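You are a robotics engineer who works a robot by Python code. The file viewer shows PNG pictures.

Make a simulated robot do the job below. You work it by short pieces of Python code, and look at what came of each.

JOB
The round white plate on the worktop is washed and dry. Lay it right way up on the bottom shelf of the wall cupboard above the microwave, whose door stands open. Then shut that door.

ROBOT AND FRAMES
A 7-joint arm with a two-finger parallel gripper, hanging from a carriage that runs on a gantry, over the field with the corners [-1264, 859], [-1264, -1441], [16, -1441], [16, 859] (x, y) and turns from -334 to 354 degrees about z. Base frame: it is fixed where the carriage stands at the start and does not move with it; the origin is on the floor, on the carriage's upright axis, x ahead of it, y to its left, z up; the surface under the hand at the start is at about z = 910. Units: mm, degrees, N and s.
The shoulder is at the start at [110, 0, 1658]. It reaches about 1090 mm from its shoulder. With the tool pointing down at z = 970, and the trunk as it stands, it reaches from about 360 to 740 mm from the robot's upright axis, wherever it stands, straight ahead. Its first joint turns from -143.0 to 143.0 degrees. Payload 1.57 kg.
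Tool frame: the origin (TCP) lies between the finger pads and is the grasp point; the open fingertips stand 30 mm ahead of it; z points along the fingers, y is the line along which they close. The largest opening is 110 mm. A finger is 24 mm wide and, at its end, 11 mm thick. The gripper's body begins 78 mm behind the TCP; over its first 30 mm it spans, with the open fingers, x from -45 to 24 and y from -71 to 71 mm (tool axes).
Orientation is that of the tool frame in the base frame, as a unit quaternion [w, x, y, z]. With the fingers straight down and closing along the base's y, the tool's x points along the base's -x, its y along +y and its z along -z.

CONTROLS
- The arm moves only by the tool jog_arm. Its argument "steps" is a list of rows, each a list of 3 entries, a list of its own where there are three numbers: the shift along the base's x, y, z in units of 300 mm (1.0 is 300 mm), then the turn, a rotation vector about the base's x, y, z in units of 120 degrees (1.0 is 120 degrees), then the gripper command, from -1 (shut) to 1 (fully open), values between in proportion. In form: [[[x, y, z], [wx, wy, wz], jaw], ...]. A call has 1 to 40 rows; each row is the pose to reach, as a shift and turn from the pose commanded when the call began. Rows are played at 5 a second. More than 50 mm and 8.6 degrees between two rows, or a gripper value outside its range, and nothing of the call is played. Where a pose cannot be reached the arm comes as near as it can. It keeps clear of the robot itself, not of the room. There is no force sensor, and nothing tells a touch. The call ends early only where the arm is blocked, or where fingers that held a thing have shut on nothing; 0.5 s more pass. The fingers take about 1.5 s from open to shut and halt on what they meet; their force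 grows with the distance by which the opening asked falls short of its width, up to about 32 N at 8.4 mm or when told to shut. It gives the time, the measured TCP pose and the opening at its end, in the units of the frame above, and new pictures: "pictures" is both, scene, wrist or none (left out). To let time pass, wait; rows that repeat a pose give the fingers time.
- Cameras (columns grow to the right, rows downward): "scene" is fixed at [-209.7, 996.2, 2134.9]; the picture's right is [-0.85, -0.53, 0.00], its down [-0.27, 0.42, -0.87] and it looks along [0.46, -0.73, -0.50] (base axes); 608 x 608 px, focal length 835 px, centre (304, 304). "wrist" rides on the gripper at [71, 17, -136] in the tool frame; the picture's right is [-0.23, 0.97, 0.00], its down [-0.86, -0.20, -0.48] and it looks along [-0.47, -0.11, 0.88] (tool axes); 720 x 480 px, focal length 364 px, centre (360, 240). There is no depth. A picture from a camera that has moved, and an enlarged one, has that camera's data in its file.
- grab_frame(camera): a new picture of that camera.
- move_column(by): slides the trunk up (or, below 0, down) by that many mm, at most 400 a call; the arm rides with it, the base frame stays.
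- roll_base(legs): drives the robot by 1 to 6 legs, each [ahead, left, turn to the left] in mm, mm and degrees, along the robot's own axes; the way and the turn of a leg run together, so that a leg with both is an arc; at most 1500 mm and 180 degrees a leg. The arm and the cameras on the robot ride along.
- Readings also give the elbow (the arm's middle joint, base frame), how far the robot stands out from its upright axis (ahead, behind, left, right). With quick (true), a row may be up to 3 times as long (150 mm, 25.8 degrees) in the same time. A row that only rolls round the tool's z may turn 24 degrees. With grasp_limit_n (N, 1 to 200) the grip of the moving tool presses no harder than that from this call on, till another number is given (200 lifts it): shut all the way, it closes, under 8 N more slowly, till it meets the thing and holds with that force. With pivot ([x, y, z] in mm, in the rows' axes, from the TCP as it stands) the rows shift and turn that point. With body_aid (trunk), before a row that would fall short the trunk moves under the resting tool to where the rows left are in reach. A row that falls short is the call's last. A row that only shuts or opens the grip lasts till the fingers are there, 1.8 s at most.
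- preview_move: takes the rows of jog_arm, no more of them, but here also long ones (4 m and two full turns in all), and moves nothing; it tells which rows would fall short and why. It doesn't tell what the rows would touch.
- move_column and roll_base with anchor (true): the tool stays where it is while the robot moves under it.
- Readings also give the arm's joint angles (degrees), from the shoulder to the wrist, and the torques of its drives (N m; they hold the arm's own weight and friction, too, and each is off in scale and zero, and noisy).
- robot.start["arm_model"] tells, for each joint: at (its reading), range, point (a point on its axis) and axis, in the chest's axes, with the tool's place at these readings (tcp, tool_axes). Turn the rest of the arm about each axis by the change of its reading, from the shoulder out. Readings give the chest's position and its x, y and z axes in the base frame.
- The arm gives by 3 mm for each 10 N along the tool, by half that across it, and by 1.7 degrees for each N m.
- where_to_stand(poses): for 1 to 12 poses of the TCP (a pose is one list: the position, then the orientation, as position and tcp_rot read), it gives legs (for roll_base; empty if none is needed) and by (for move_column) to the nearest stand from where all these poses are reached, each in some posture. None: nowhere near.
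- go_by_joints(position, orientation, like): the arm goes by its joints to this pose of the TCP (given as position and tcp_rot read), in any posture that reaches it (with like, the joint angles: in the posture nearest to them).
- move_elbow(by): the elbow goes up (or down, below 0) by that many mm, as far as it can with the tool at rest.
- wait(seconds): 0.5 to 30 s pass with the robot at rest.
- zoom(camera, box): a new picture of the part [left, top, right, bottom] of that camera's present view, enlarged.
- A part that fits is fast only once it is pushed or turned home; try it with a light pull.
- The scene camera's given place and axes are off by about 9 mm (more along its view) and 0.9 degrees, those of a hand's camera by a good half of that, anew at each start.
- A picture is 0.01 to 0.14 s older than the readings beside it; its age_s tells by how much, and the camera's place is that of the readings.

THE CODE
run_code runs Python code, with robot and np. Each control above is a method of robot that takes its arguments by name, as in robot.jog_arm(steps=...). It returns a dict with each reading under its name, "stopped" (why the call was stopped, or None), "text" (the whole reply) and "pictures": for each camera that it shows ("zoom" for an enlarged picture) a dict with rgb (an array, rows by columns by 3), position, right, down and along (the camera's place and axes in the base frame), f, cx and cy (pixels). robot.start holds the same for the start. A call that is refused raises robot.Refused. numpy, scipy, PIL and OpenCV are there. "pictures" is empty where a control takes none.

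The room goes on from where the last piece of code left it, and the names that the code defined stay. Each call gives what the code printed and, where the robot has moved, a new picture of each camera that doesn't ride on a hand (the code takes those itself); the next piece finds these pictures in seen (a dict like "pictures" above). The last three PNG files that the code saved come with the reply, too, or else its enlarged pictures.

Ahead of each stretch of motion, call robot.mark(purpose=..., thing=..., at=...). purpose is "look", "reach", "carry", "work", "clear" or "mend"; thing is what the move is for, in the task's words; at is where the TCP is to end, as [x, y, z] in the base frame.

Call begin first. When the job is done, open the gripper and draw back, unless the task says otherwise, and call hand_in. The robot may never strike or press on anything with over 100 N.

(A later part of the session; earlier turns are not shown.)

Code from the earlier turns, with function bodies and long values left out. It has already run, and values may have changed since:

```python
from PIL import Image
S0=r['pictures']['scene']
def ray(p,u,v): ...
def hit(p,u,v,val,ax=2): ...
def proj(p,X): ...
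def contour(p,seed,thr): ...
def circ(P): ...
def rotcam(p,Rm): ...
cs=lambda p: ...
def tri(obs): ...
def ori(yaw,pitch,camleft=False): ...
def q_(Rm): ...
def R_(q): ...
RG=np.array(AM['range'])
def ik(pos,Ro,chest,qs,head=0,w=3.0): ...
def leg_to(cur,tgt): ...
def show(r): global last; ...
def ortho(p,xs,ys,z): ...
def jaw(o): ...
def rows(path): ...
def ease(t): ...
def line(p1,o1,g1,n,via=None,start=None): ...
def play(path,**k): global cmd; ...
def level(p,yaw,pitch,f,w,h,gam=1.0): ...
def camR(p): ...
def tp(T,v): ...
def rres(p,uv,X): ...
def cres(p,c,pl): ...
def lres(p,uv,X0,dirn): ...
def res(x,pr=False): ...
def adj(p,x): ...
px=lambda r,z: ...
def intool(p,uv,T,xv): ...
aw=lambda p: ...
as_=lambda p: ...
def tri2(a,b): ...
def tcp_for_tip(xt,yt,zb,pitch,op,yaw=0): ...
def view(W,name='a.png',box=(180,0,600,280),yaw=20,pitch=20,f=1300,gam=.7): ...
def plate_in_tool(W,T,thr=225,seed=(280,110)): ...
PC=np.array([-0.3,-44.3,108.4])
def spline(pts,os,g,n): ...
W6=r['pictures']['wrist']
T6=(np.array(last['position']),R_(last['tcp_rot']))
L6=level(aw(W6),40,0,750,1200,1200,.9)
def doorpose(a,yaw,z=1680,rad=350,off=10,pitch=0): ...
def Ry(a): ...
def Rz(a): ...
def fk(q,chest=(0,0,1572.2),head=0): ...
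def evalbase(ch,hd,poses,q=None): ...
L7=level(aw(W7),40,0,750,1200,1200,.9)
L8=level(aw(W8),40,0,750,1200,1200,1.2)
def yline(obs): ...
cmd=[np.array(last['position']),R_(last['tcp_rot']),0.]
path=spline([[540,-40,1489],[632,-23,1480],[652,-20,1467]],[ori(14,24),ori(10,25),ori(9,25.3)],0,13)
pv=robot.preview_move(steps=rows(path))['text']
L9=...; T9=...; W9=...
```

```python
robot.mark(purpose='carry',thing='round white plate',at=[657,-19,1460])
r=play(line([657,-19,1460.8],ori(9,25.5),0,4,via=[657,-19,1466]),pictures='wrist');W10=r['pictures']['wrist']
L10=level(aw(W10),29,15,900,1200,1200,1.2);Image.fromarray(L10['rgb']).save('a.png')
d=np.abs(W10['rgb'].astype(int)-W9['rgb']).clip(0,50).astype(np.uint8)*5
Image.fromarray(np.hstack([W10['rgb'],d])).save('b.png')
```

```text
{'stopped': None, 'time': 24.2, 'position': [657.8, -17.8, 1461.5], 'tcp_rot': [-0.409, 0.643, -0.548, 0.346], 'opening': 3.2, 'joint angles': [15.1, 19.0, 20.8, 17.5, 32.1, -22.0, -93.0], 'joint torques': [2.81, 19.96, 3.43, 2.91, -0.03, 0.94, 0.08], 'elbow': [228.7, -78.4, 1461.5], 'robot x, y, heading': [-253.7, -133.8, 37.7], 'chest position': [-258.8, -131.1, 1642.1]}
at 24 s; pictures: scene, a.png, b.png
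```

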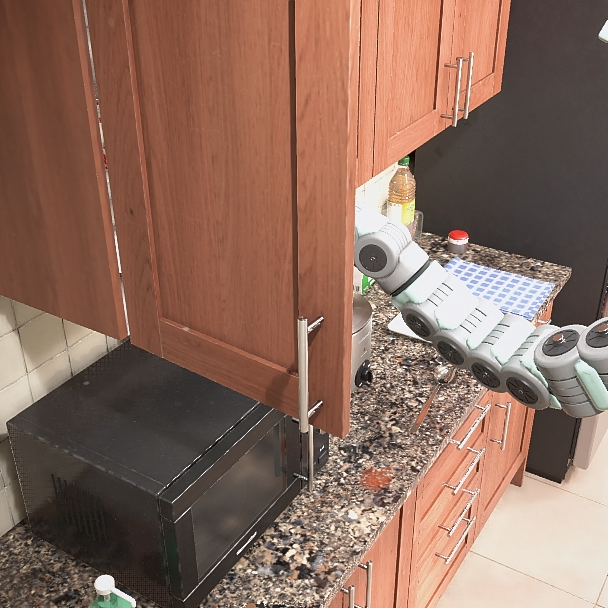

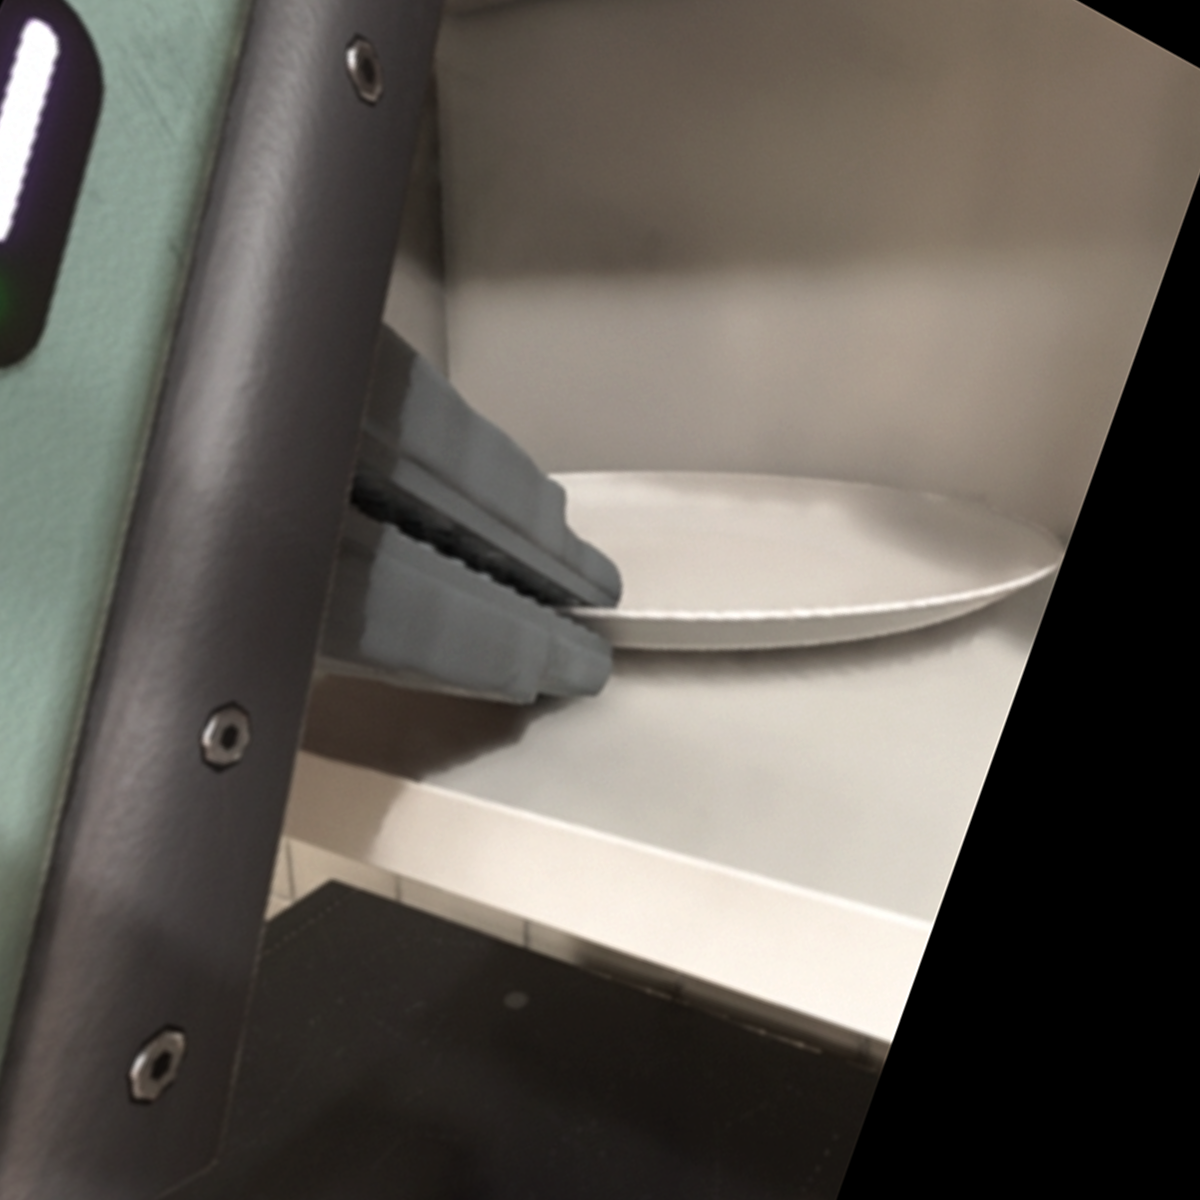

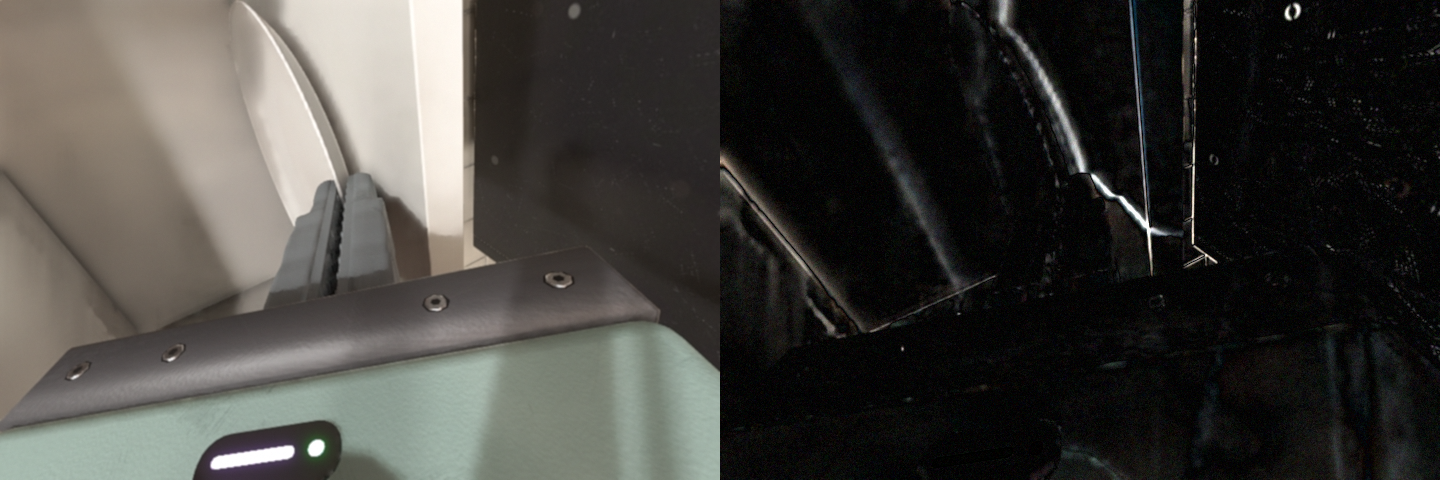

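```python
H=np.array([628,200.])
def doorpose(a,yaw,z=1670,rad=345,off=10,pitch=0):
    a=np.radians(a);u=np.array([-np.sin(a),-np.cos(a)]);n=np.array([-np.cos(a),np.sin(a)])
    o=ori(yaw,pitch);c=np.r_[H+rad*u+off*n,z];return c-o.apply([12,0,30]),o
mid=RG.mean(1);hw=(RG[:,1]-RG[:,0])/2
for pitch in (0,-20):
  poses=[(np.array([280,50,1620.]),ori(0,pitch/2)),(np.array([150,170,1650.]),ori(0,pitch)),(np.array([150,280,1660.]),ori(-10,pitch)),doorpose(98,-25,pitch=pitch),doorpose(60,-15,pitch=pitch),doorpose(30,-10,pitch=pitch/2),doorpose(0,-8,pitch=pitch/2)]
  for sx in (-320,-370,-420):
    for sy in (-50,50,150):
        ch=(sx-87,sy-68,1643);q=np.array([45,15,18,30,45,-22,-75.]);out=[]
        for p,o in poses:
            q,e=ik(p,o,ch,q,38);out.append((round(float(e)),round(float(np.abs((q-mid)/hw).max()),2)))
        print(pitch,sx,sy,out)
```

```text
0 -320 -50 [(1, 1.0), (18, 1.0), (0, 0.7), (0, 0.72), (0, 0.81), (0, 0.65), (0, 0.65)]
0 -320 50 [(23, 1.0), (73, 1.0), (0, 0.92), (0, 0.64), (0, 0.92), (0, 0.65), (0, 0.69)]
0 -320 150 [(1, 1.0), (123, 1.0), (33, 1.0), (0, 0.73), (0, 0.96), (0, 0.55), (0, 0.82)]
0 -370 -50 [(0, 0.88), (0, 0.99), (0, 0.64), (0, 0.69), (0, 0.7), (0, 0.54), (0, 0.88)]
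0 -370 50 [(0, 0.93), (47, 1.0), (0, 0.85), (0, 0.64), (0, 0.79), (0, 0.54), (11, 0.93)]
0 -370 150 [(0, 0.88), (94, 1.0), (9, 1.0), (0, 0.63), (0, 0.83), (0, 0.53), (37, 0.93)]
0 -420 -50 [(0, 0.77), (0, 0.9), (0, 0.6), (0, 0.64), (0, 0.58), (0, 0.51), (48, 0.93)]
0 -420 50 [(0, 0.79), (14, 1.0), (0, 0.77), (0, 0.64), (0, 0.67), (0, 0.52), (60, 0.92)]
0 -420 150 [(0, 0.75), (46, 1.0), (0, 0.94), (0, 0.59), (0, 0.7), (0, 0.56), (84, 0.92)]
-20 -320 -50 [(0, 0.98), (10, 1.0), (0, 0.71), (0, 0.62), (0, 0.78), (0, 0.65), (0, 0.6)]
-20 -320 50 [(8, 1.0), (61, 1.0), (0, 0.91), (0, 0.56), (0, 0.88), (0, 0.62), (0, 0.65)]
-20 -320 150 [(0, 0.98), (90, 1.0), (30, 1.0), (0, 0.73), (0, 0.9), (0, 0.54), (1, 0.98)]
-20 -370 -50 [(0, 0.86), (0, 0.95), (0, 0.65), (0, 0.59), (0, 0.66), (0, 0.5), (0, 0.86)]
-20 -370 50 [(0, 0.9), (30, 1.0), (0, 0.84), (0, 0.55), (0, 0.75), (0, 0.47), (12, 0.89)]
-20 -370 150 [(0, 0.85), (54, 1.0), (2, 1.0), (0, 0.62), (0, 0.78), (0, 0.53), (42, 1.0)]
-20 -420 -50 [(0, 0.74), (0, 0.86), (0, 0.57), (0, 0.56), (0, 0.55), (0, 0.45), (48, 0.89)]
-20 -420 50 [(0, 0.76), (0, 0.98), (0, 0.75), (0, 0.53), (0, 0.62), (0, 0.49), (61, 0.89)]
-20 -420 150 [(0, 0.72), (14, 1.0), (0, 0.91), (0, 0.51), (0, 0.64), (0, 0.58), (84, 0.89)]
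at 24 s; pictures: none, as the robot has not moved
```

```python
robot.mark(purpose='clear',thing='round white plate',at=[505,-30,1570])
r=play([(cmd[0],cmd[1],13)],pictures='wrist');W11=r['pictures']['wrist']
L11=level(aw(W11),29,15,900,1200,1200,1.2);Image.fromarray(L11['rgb'][300:1000]).save('a.png')
```

```text
{'stopped': None, 'time': 25.0, 'position': [658.7, -18.4, 1465.2], 'tcp_rot': [-0.409, 0.641, -0.547, 0.349], 'opening': 12.2, 'joint angles': [14.9, 19.2, 20.8, 17.5, 31.7, -21.9, -92.9], 'joint torques': [2.38, -4.47, 1.88, -14.16, -0.47, -6.32, 0.09], 'elbow': [230.5, -78.8, 1464.8], 'robot x, y, heading': [-253.7, -133.8, 37.7], 'chest position': [-258.3, -131.0, 1642.1]}
at 25 s; pictures: scene, a.png
```

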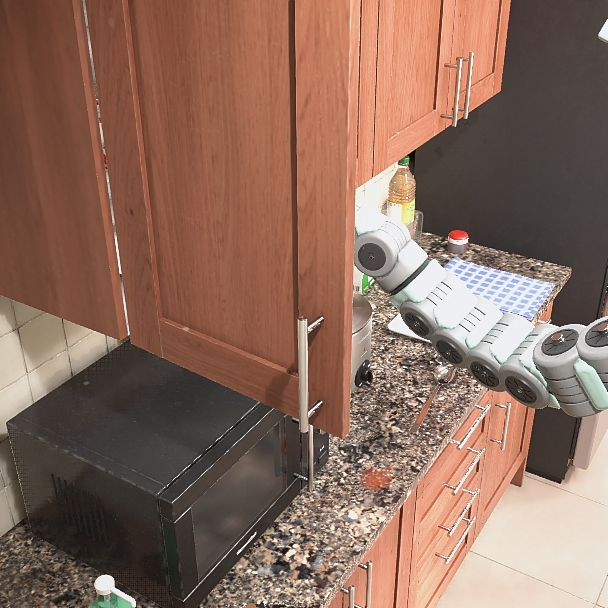

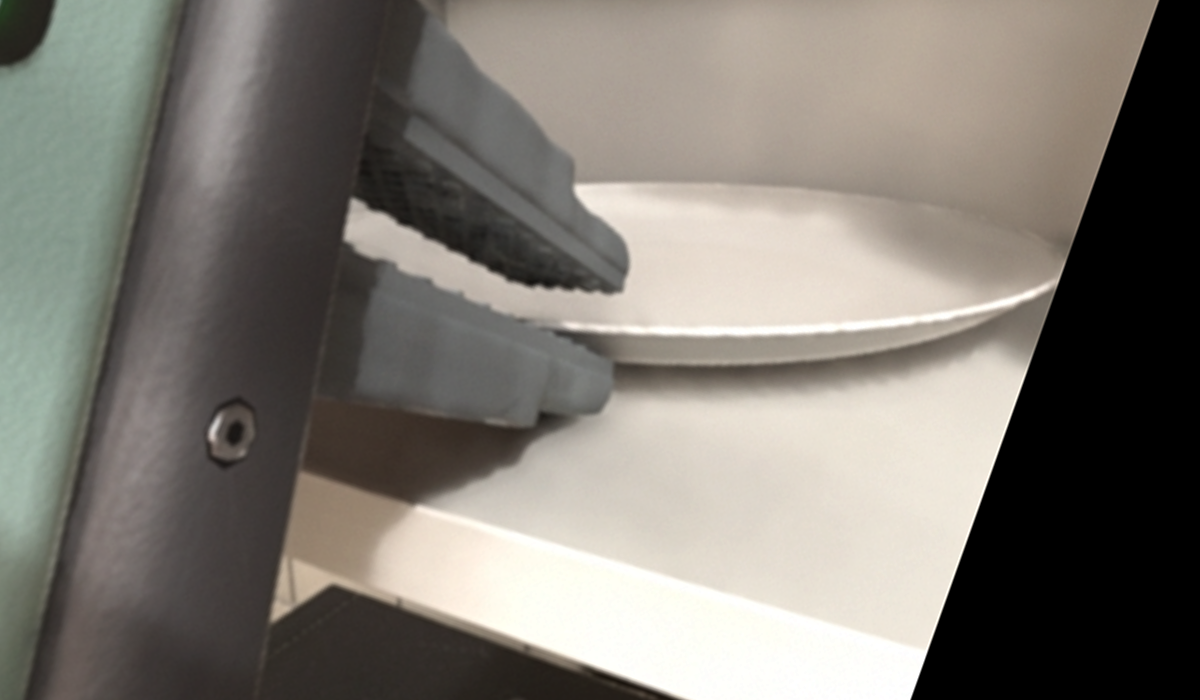

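```python
zt=cmd[1].apply([0,0,1]);p0=cmd[0].copy()
path=[(p0-zt*d,cmd[1],13) for d in (6,15,28,45)]
path+=line([505,-35,1565],ori(-6,12),13,6,start=path[-1])
pv=robot.preview_move(steps=rows(path))['text'];print(pv)
if pv.startswith('every'):
    r=play(path,pictures='wrist');W12=r['pictures']['wrist'];T12=(np.array(last['position']),R_(last['tcp_rot']))
    L12=level(aw(W12),15,10,750,1200,1200,1.2);Image.fromarray(L12['rgb']).save('a.png')
```

```text
every row is in reach
{'stopped': None, 'time': 27.5, 'position': [505.3, -35.3, 1564.9], 'tcp_rot': [0.422, -0.519, 0.577, -0.468], 'opening': 13.4, 'joint angles': [24.7, 13.1, 25.7, 32.9, 22.5, -30.8, -53.3], 'joint torques': [0.68, 17.17, 1.42, 3.64, -1.54, 0.89, -0.07], 'elbow': [153.9, -126.6, 1459.5], 'robot x, y, heading': [-253.7, -133.8, 37.7], 'chest position': [-258.8, -131.1, 1642.0]}
at 27 s; pictures: scene, a.png
```

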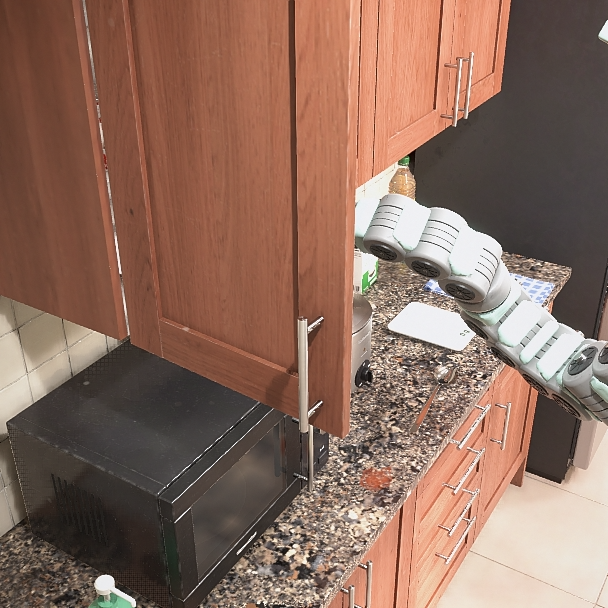

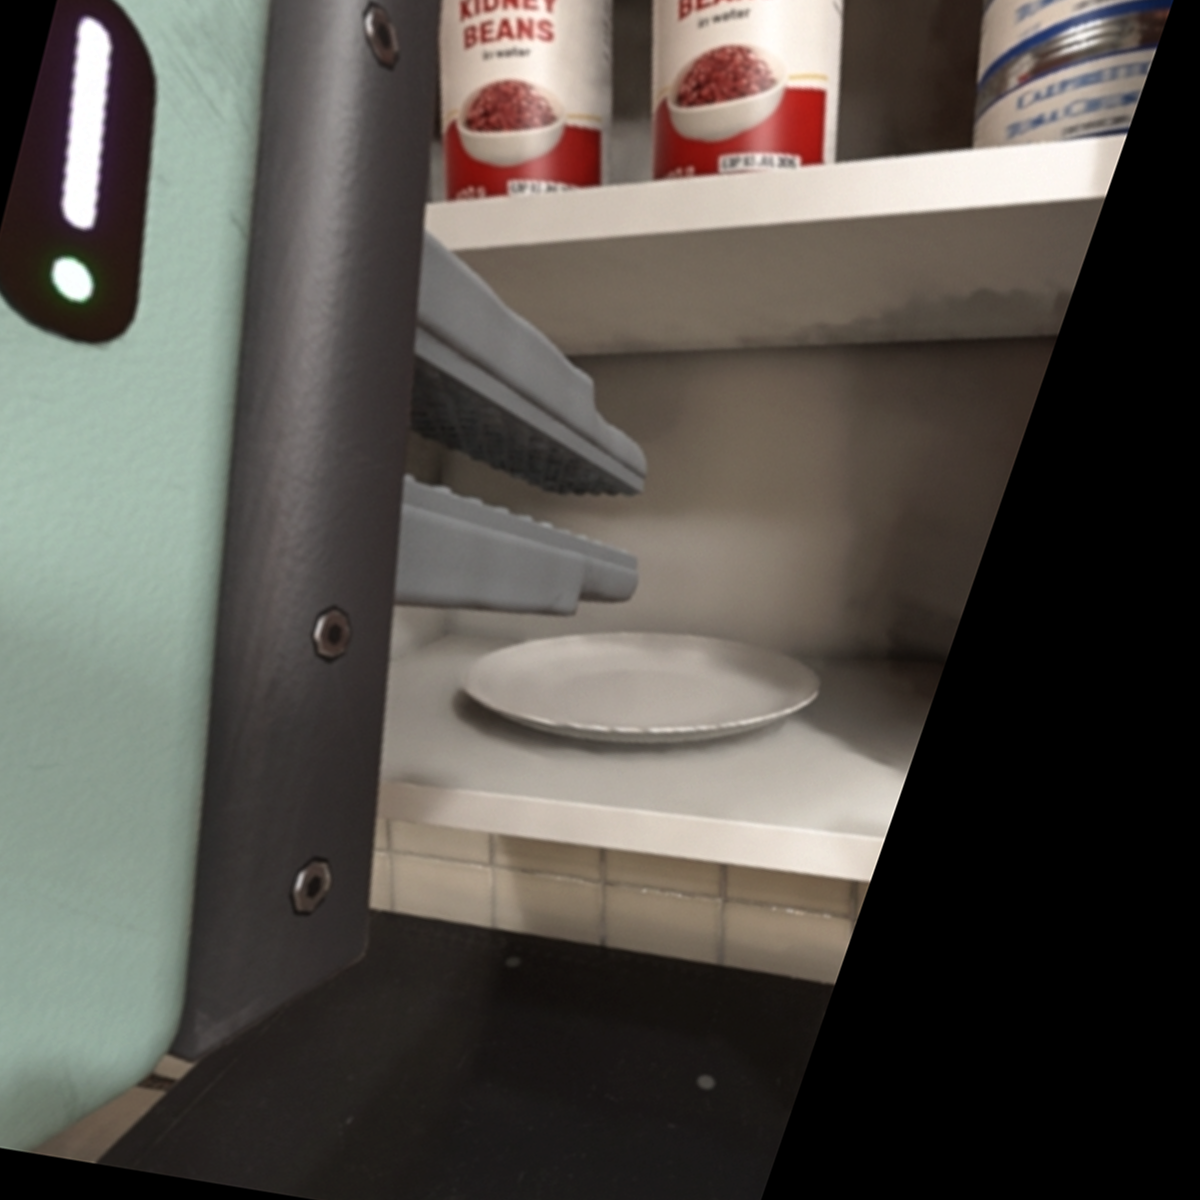

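```python
print('plate',circ(np.array([hit(L12,*uv,1455) for uv in [(464,684),(520,718),(630,732),(740,724),(819,687),(760,648),(640,632),(520,645)]])),'edge',hit(L12,400,782,1436),hit(L12,880,836,1436))
robot.mark(purpose='reach',thing='cupboard door',at=[293,75,1565])
r=robot.roll_base(legs=[leg_to(last['robot x, y, heading'],(-422,-210,52))]);show(r)
W13=robot.grab_frame(camera='wrist')['pictures']['wrist'];T13=(np.array(last['position']),R_(last['tcp_rot']))
L13=level(aw(W13),28,0,750,1200,1200,1.);Image.fromarray(L13['rgb']).save('a.png')
```

```text
plate (array([772.4,   0.2]), np.float64(100.57833771818889), np.float64(1.7297042261379705)) edge [ 636.3   76.4 1436. ] [ 638.8 -119.9 1436. ]
{'stopped': None, 'time': 29.1, 'position': [290.1, 73.0, 1565.6], 'tcp_rot': [-0.478, 0.588, -0.507, 0.412], 'opening': 13.4, 'joint angles': [24.6, 13.1, 25.7, 32.9, 22.4, -30.8, -53.4], 'joint torques': [1.14, 17.72, 1.08, 3.26, -1.29, 0.8, -0.1], 'elbow': [-32.3, -105.7, 1459.5], 'robot x, y, heading': [-423.2, -211.3, 52.2], 'chest position': [-426.8, -209.2, 1643.0]}
at 29 s; pictures: scene, a.png
```

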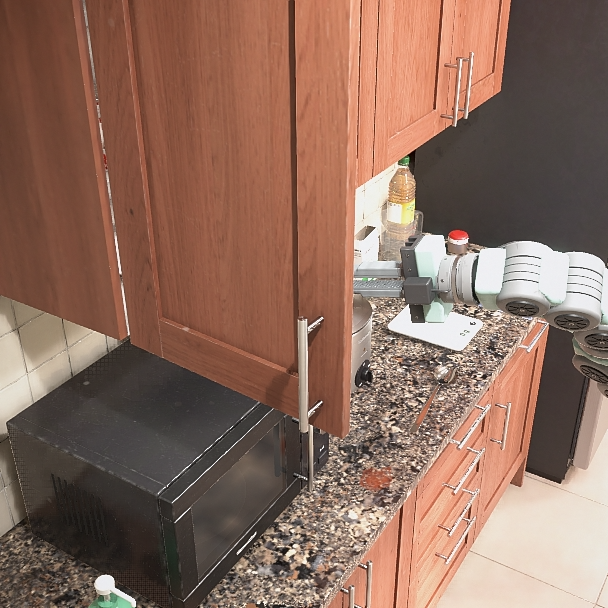

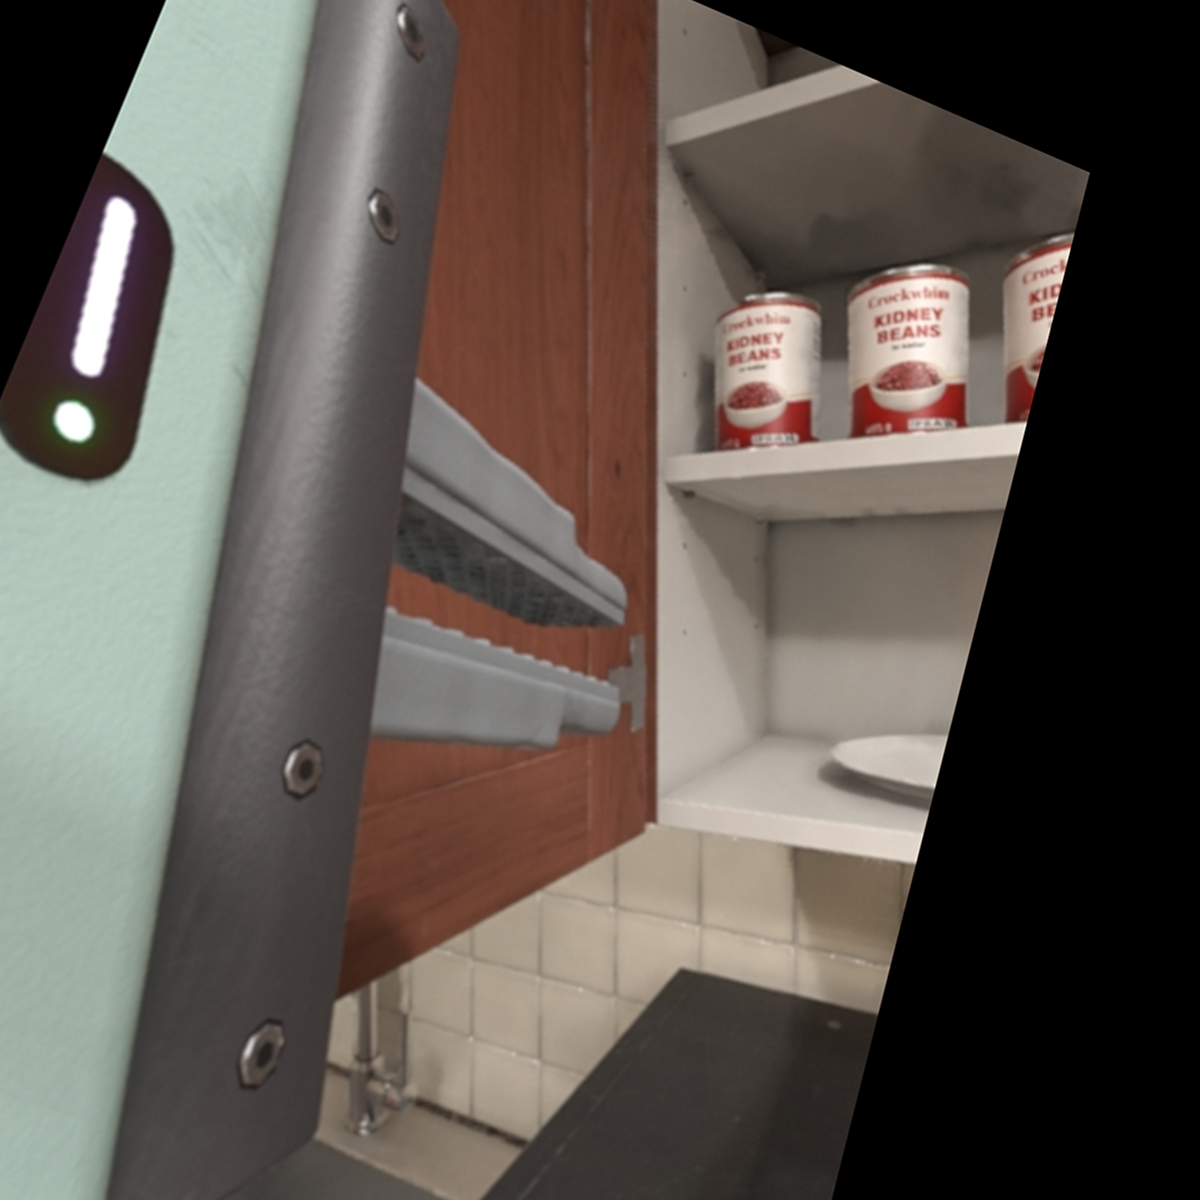

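```python
print(hit(L13,645,831,1419),hit(L13,335,998,1419),hit(L13,658,824,1418.5))
H=np.array([618,209.])
cmd=[np.array(last['position']),R_(last['tcp_rot']),13.]
dp=lambda a,yaw,off=0:doorpose(a,yaw,z=1672,rad=362,off=off)
P0=dp(94,-22,22);print(P0[0])
path=spline([[185,125,1615],[135,215,1655],[165,295,1670],P0[0]],[ori(6,6),ori(0,0),ori(-12,0),P0[1]],13,15)
push=[]
n=22
for i in range(1,n+1):
    t=ease(i/n);a=97-(97-7)*t;push.append((*dp(a,-22+22*t),13))
for p,o,g in path+push[::3]: print(p,p+o.apply([12,0,30]))
print(robot.preview_move(steps=rows(path+push+[(*dp(0,0,-8),13)]))['text'])
```

```text
[ 613.2  192.4 1419. ] [ 368.9  210.7 1419. ] [ 632.9  191.8 1418.5]
[ 235.1  278.6 1672. ]
[ 276.3   78.2 1571.6] [ 307.1   70.5 1565.9]
[ 258.5   85.1 1579.4] [ 289.4   77.2 1574.1]
[ 237.8   93.9 1588.7] [ 268.7   85.7 1584. ]
[ 215.2  105.1 1599.4] [ 246.2   96.7 1595.3]
[ 192.1  119.6 1611.1] [ 223.1  110.9 1607.7]
[ 170.   138.4 1623.7] [ 200.8  128.9 1621.2]
[ 151.3  162.2 1636.4] [ 181.8  151.8 1634.9]
[ 138.7  191.3 1648.1] [ 169.   180.  1647.4]
[ 134.9  225.8 1657.5] [ 164.6  213.1 1657.5]
[ 140.5  261.1 1664.3] [ 169.2  246.2 1664.3]
[ 154.4  287.2 1668.5] [ 181.9  270.3 1668.5]
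[ 174.4  297.4 1670.8] [ 200.8  278.6 1670.8]
[ 197.   294.3 1671.7] [ 222.2  274.1 1671.7]
[ 218.1  286.3 1671.9] [ 242.3  264.9 1671.9]
[ 235.1  278.6 1672. ] [ 258.4  256.2 1672. ]
[ 233.7  260.7 1672. ] [ 257.2  238.6 1672. ]
[ 233.   197.9 1672. ] [ 257.4  176.8 1672. ]
[ 248.3  116.4 1672. ] [ 273.9   96.6 1672. ]
[ 287.3   30.5 1672. ] [ 314.    12.4 1672. ]
[ 348.6  -44.4 1672. ] [ 376.5  -60.7 1672. ]
[ 422.1  -97.6 1672. ] [ 450.9 -112.1 1672. ]
[ 492.2 -126.9 1672. ] [ 521.8 -140.  1672. ]
[ 543.9 -138.3 1672. ] [ 573.9 -150.3 1672. ]
every row is in reach
at 29 s; pictures: scene
```

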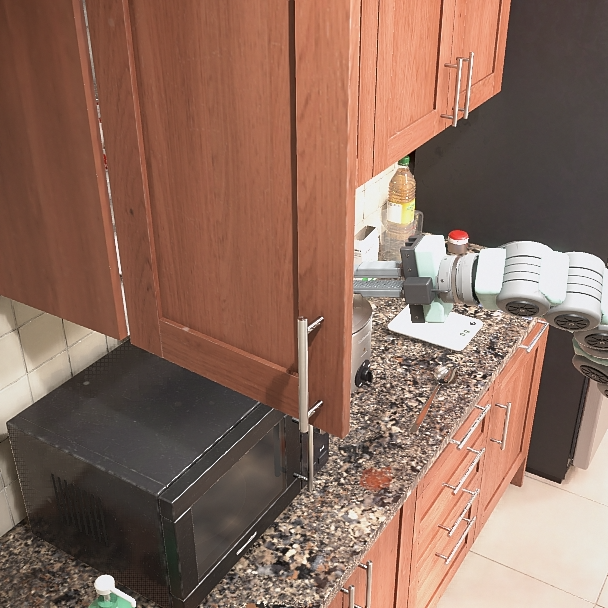

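```python
robot.mark(purpose='reach',thing='cupboard door',at=P0[0].tolist())
r=play(path,pictures='wrist');W14=r['pictures']['wrist']
L14=level(aw(W14),0,0,750,1200,1200,1.);Image.fromarray(L14['rgb']).save('a.png')
```

```text
{'stopped': None, 'time': 33.8, 'position': [235.5, 279.2, 1670.3], 'tcp_rot': [0.397, -0.394, 0.587, -0.586], 'opening': 13.4, 'joint angles': [-21.7, 24.7, 11.2, 14.0, -75.3, -27.4, -41.3], 'joint torques': [0.9, 21.3, 1.85, 5.24, -1.74, 0.72, -0.04], 'elbow': [-144.4, 267.3, 1533.8], 'robot x, y, heading': [-423.6, -211.6, 52.3], 'chest position': [-427.2, -209.5, 1643.0]}
at 34 s; pictures: scene, a.png
```

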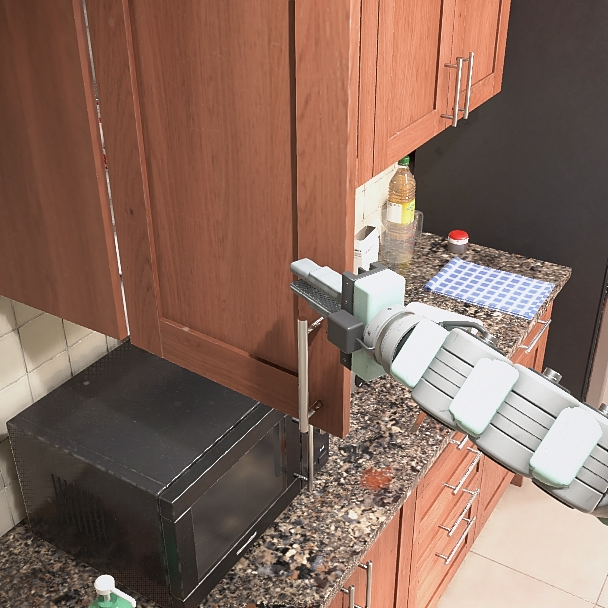

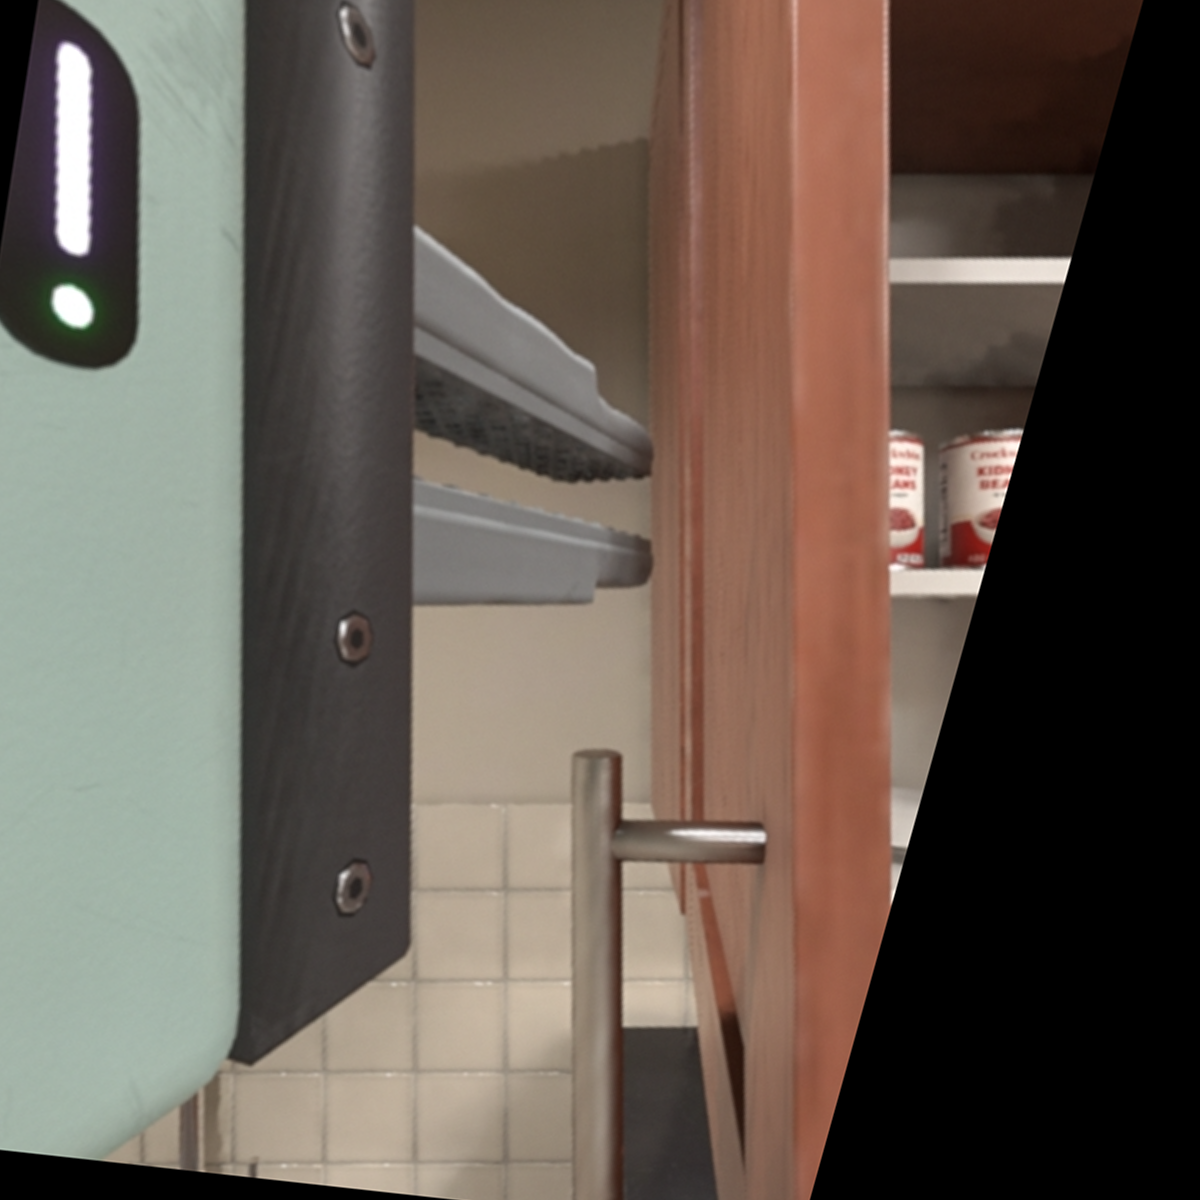

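```python
e=tri2((as_(Z1),351,566),(L14,793,600))[0];print('edge',e,'handle',tri([(as_(Z1),200,108),(L14,597,753)]))
assert abs(e[0]-220)<14
robot.mark(purpose='work',thing='cupboard door',at=dp(0,0)[0].tolist())
r=play(push,pictures='wrist');W15=r['pictures']['wrist'];T15=(np.array(last['position']),R_(last['tcp_rot']))
L15=level(aw(W15),20,0,750,1200,1200,1.);Image.fromarray(L15['rgb']).save('a.png')
Z9=robot.zoom(camera='scene',box=[100,60,400,360])['pictures']['zoom'];Image.fromarray(Z9['rgb']).save('b.png')
```

```text
edge [ 219.4  235.1 1423.3] handle (array([ 256.8,  270. , 1614.9]), [1.4, 1.4])
{'stopped': None, 'time': 38.7, 'position': [543.5, -138.9, 1670.2], 'tcp_rot': [0.501, -0.497, 0.502, -0.5], 'opening': 13.4, 'joint angles': [51.9, 25.6, 1.4, 13.6, 3.0, -13.6, -91.4], 'joint torques': [1.14, 26.89, -0.15, 7.48, 0.25, 1.24, 0.2], 'elbow': [92.9, -132.3, 1543.0], 'robot x, y, heading': [-423.7, -211.6, 52.3], 'chest position': [-427.3, -209.5, 1642.6]}
at 39 s; pictures: scene, a.png, b.png
```

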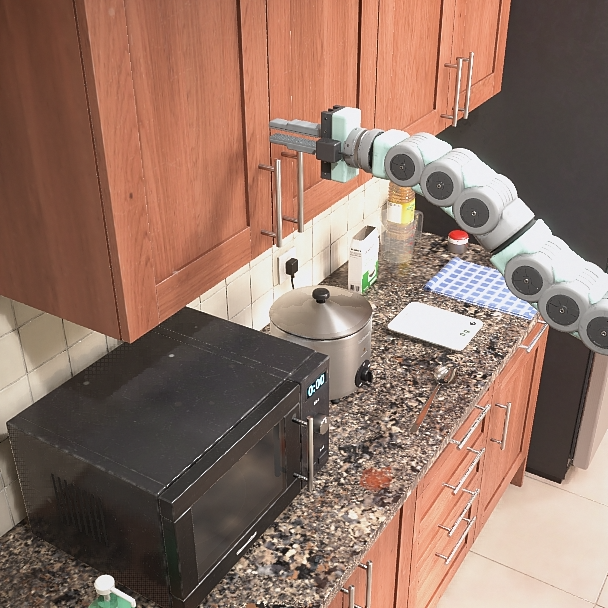

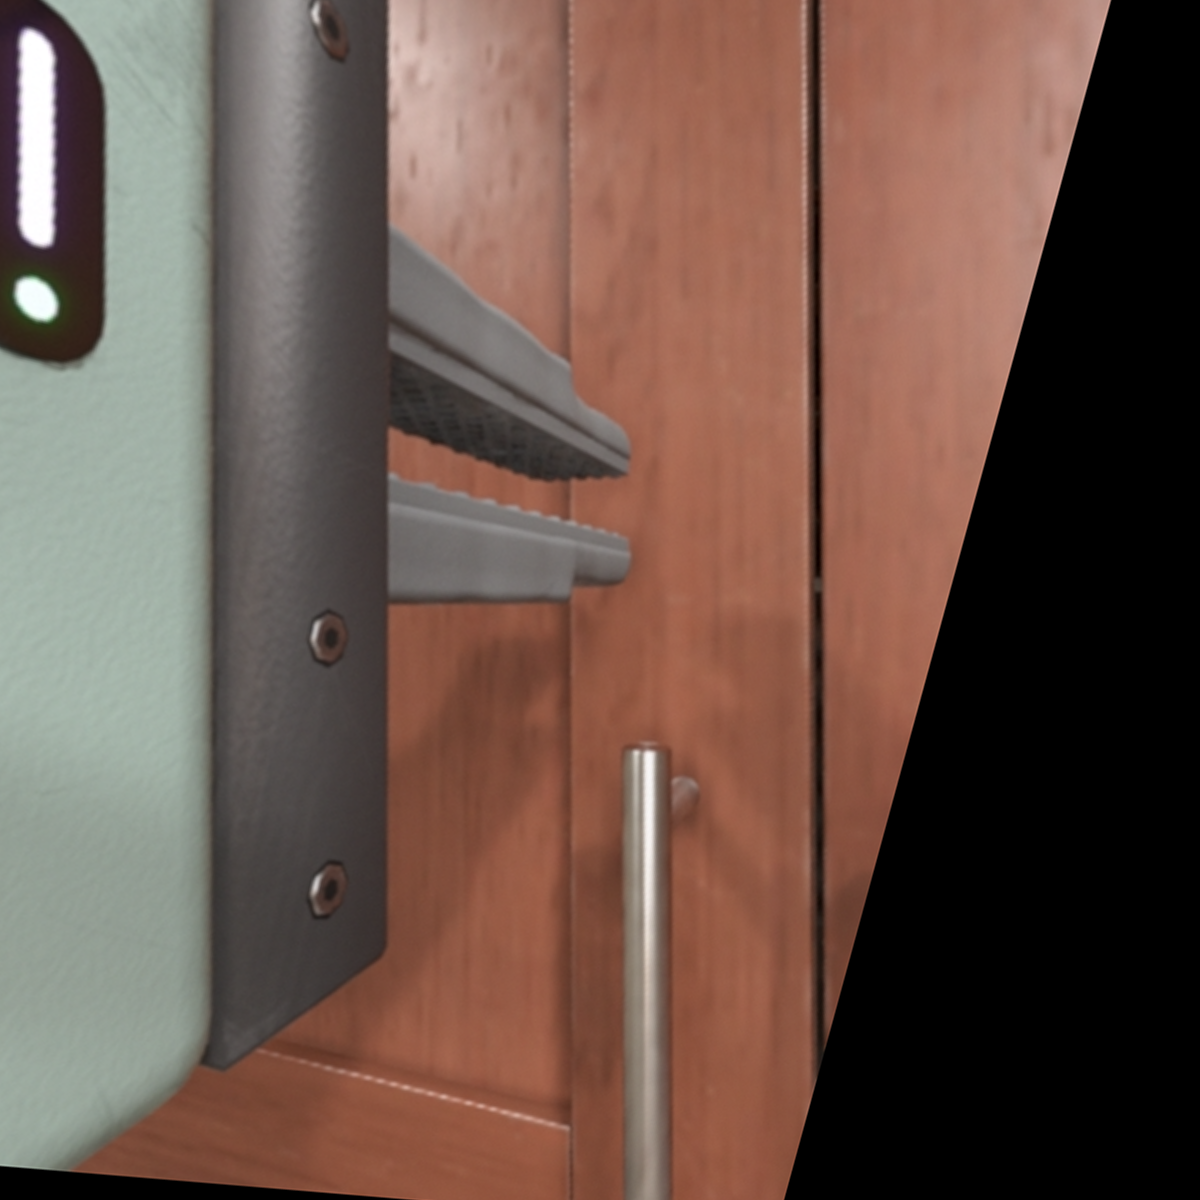

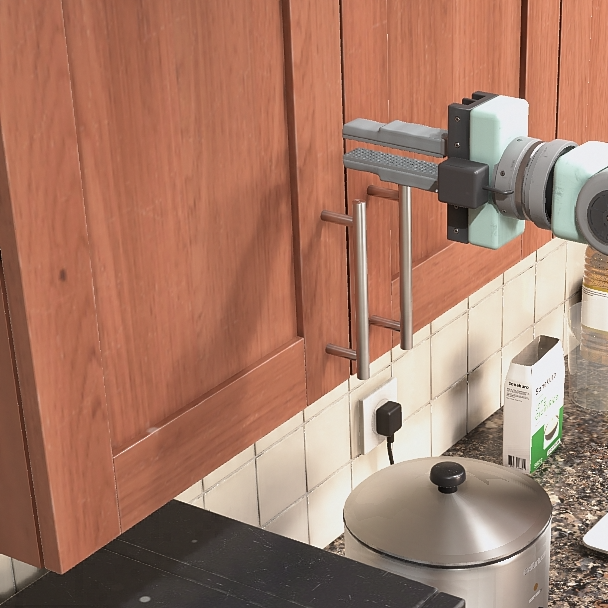

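```python
Z10=robot.zoom(camera='scene',box=[225,190,325,290])['pictures']['zoom'];Image.fromarray(Z10['rgb']).resize((1216,1216),Image.LANCZOS).save('a.png')
print('handle top',tri([(as_(Z9),360,201),(L15,647,746)]))
for uv in [(60,574),(120,536),(308,407),(348,380),(415,333),(545,245)]: print(hit(as_(Z9),*uv,1423))
```

```text
handle top (array([ 574.8, -155.1, 1616. ]), [2.7, 2.7])
[ 621.   205.8 1423. ]
[ 617.7  138.8 1423. ]
[ 617.1 -122.4 1423. ]
[ 616.5 -186.9 1423. ]
[ 617.4 -307.6 1423. ]
[ 615.2 -576.2 1423. ]
at 39 s; pictures: a.png
```

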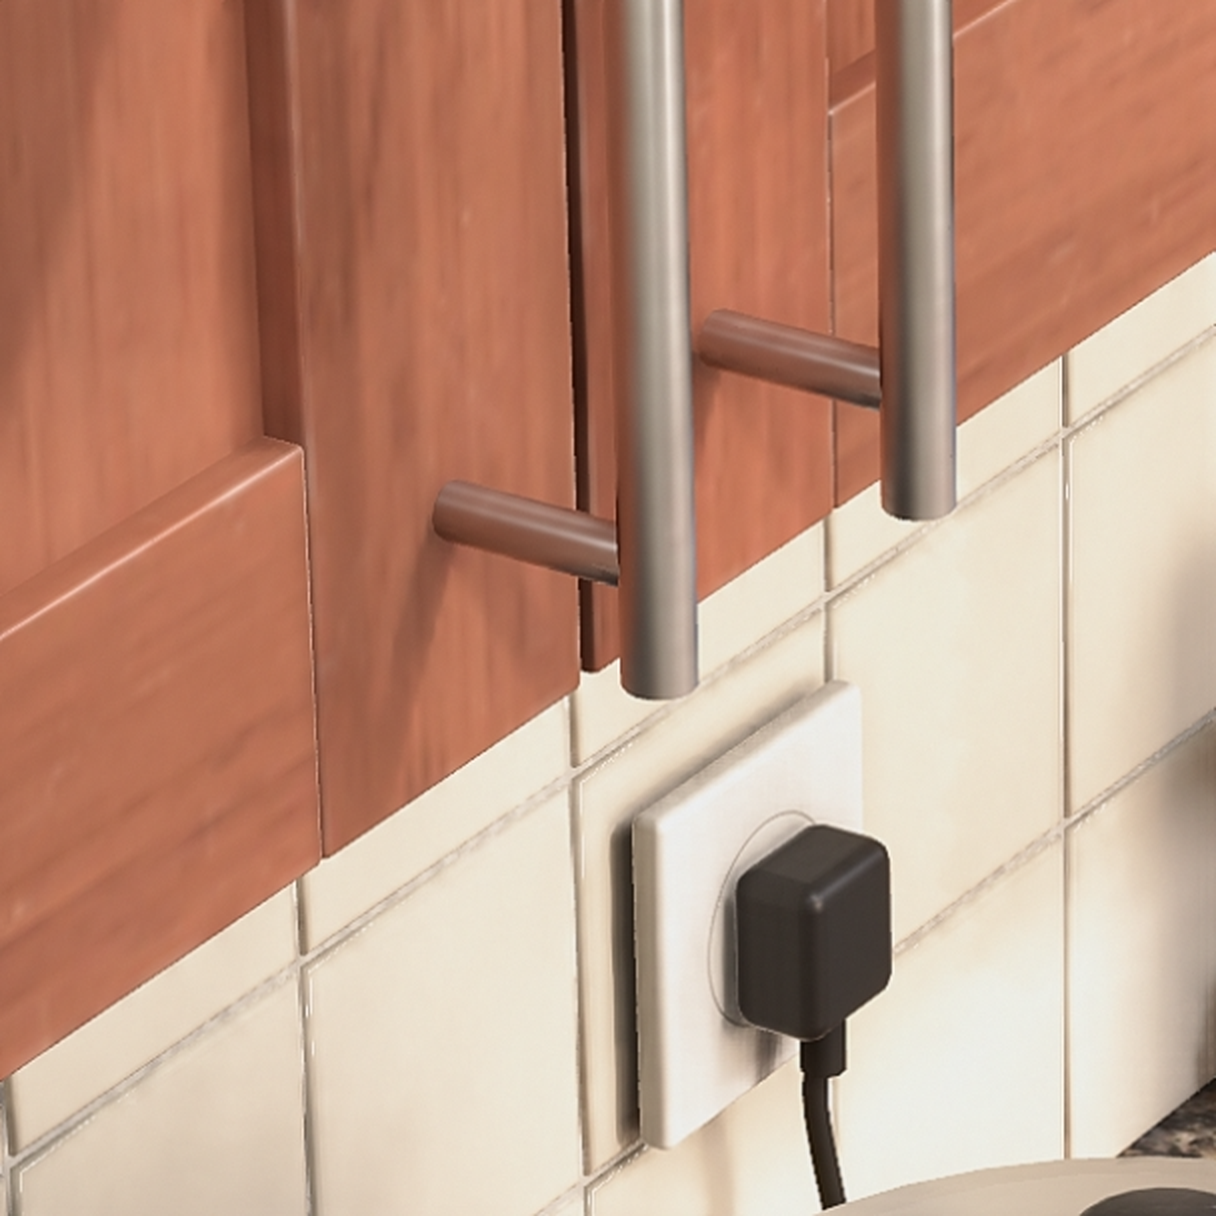

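```python
robot.mark(purpose='clear',thing='cupboard door',at=[390,-138,1665])
path=[(p,o,13 if i<2 else 110) for i,(p,o,g) in enumerate(line([390,-138,1665],ori(0,0),110,9))]
r=play(path,pictures='wrist')
Z11=robot.zoom(camera='scene',box=[225,190,325,290])['pictures']['zoom'];Image.fromarray(np.hstack([Z10['rgb'],Z11['rgb']])).save('a.png')
S1=robot.grab_frame(camera='scene')['pictures']['scene'];Image.fromarray(np.hstack([S0['rgb'],S1['rgb']])).save('b.png')
```

```text
{'stopped': None, 'time': 40.9, 'position': [390.3, -137.7, 1663.3], 'tcp_rot': [0.498, -0.499, 0.502, -0.5], 'opening': 109.4, 'joint angles': [54.3, 17.5, -0.4, 28.0, 1.1, -24.9, -90.7], 'joint torques': [0.46, 22.24, 0.07, 5.69, 0.14, 1.28, 0.12], 'elbow': [22.9, -136.2, 1467.6], 'robot x, y, heading': [-423.7, -211.6, 52.3], 'chest position': [-427.3, -209.5, 1643.3]}
at 41 s; pictures: scene, a.png, b.png
```

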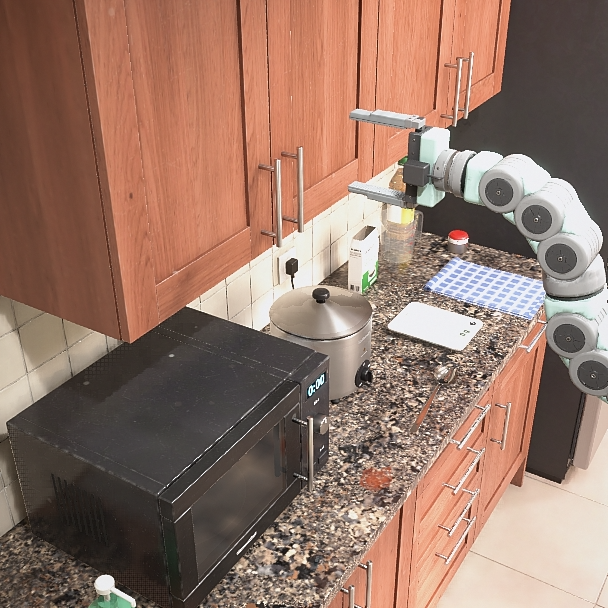

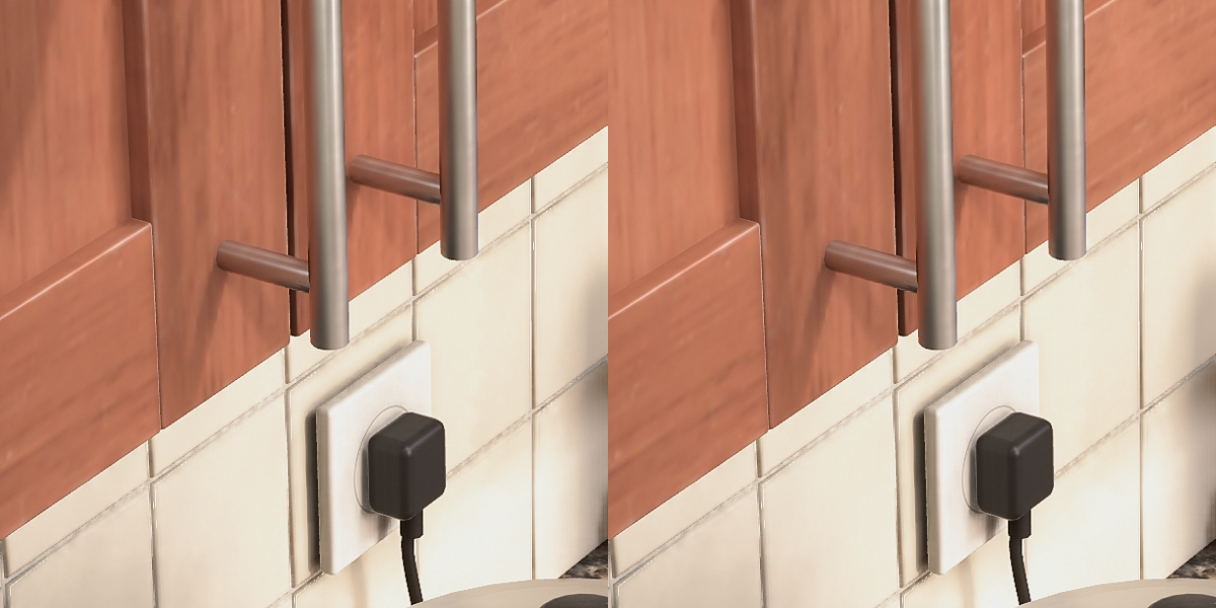

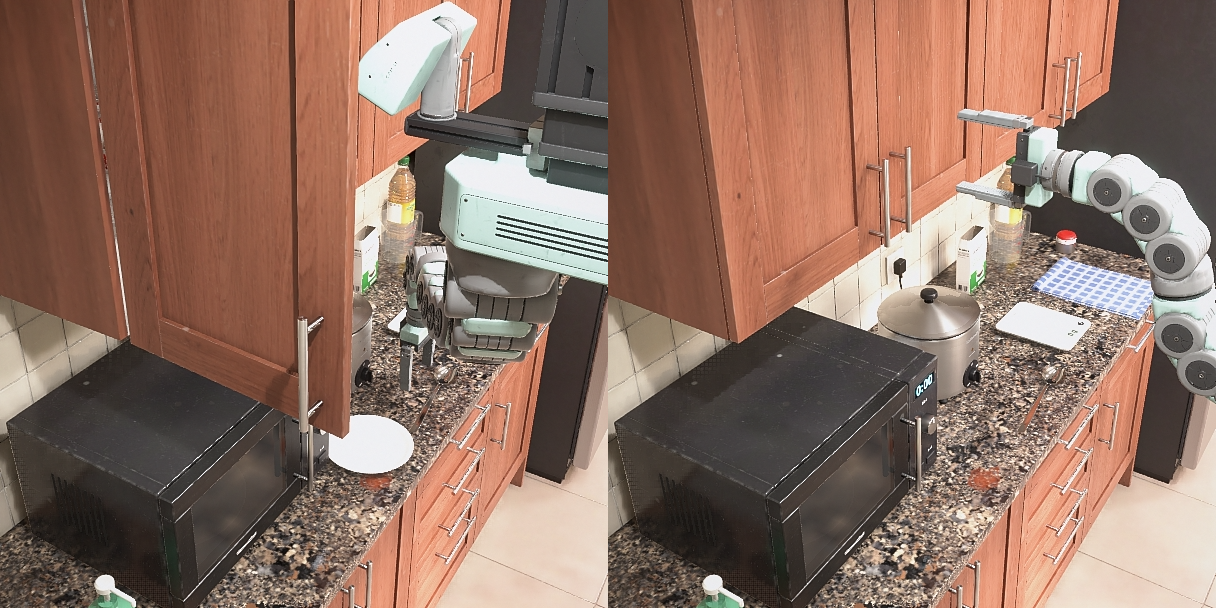

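Request:
hand_in()

```text
Handed in.
```

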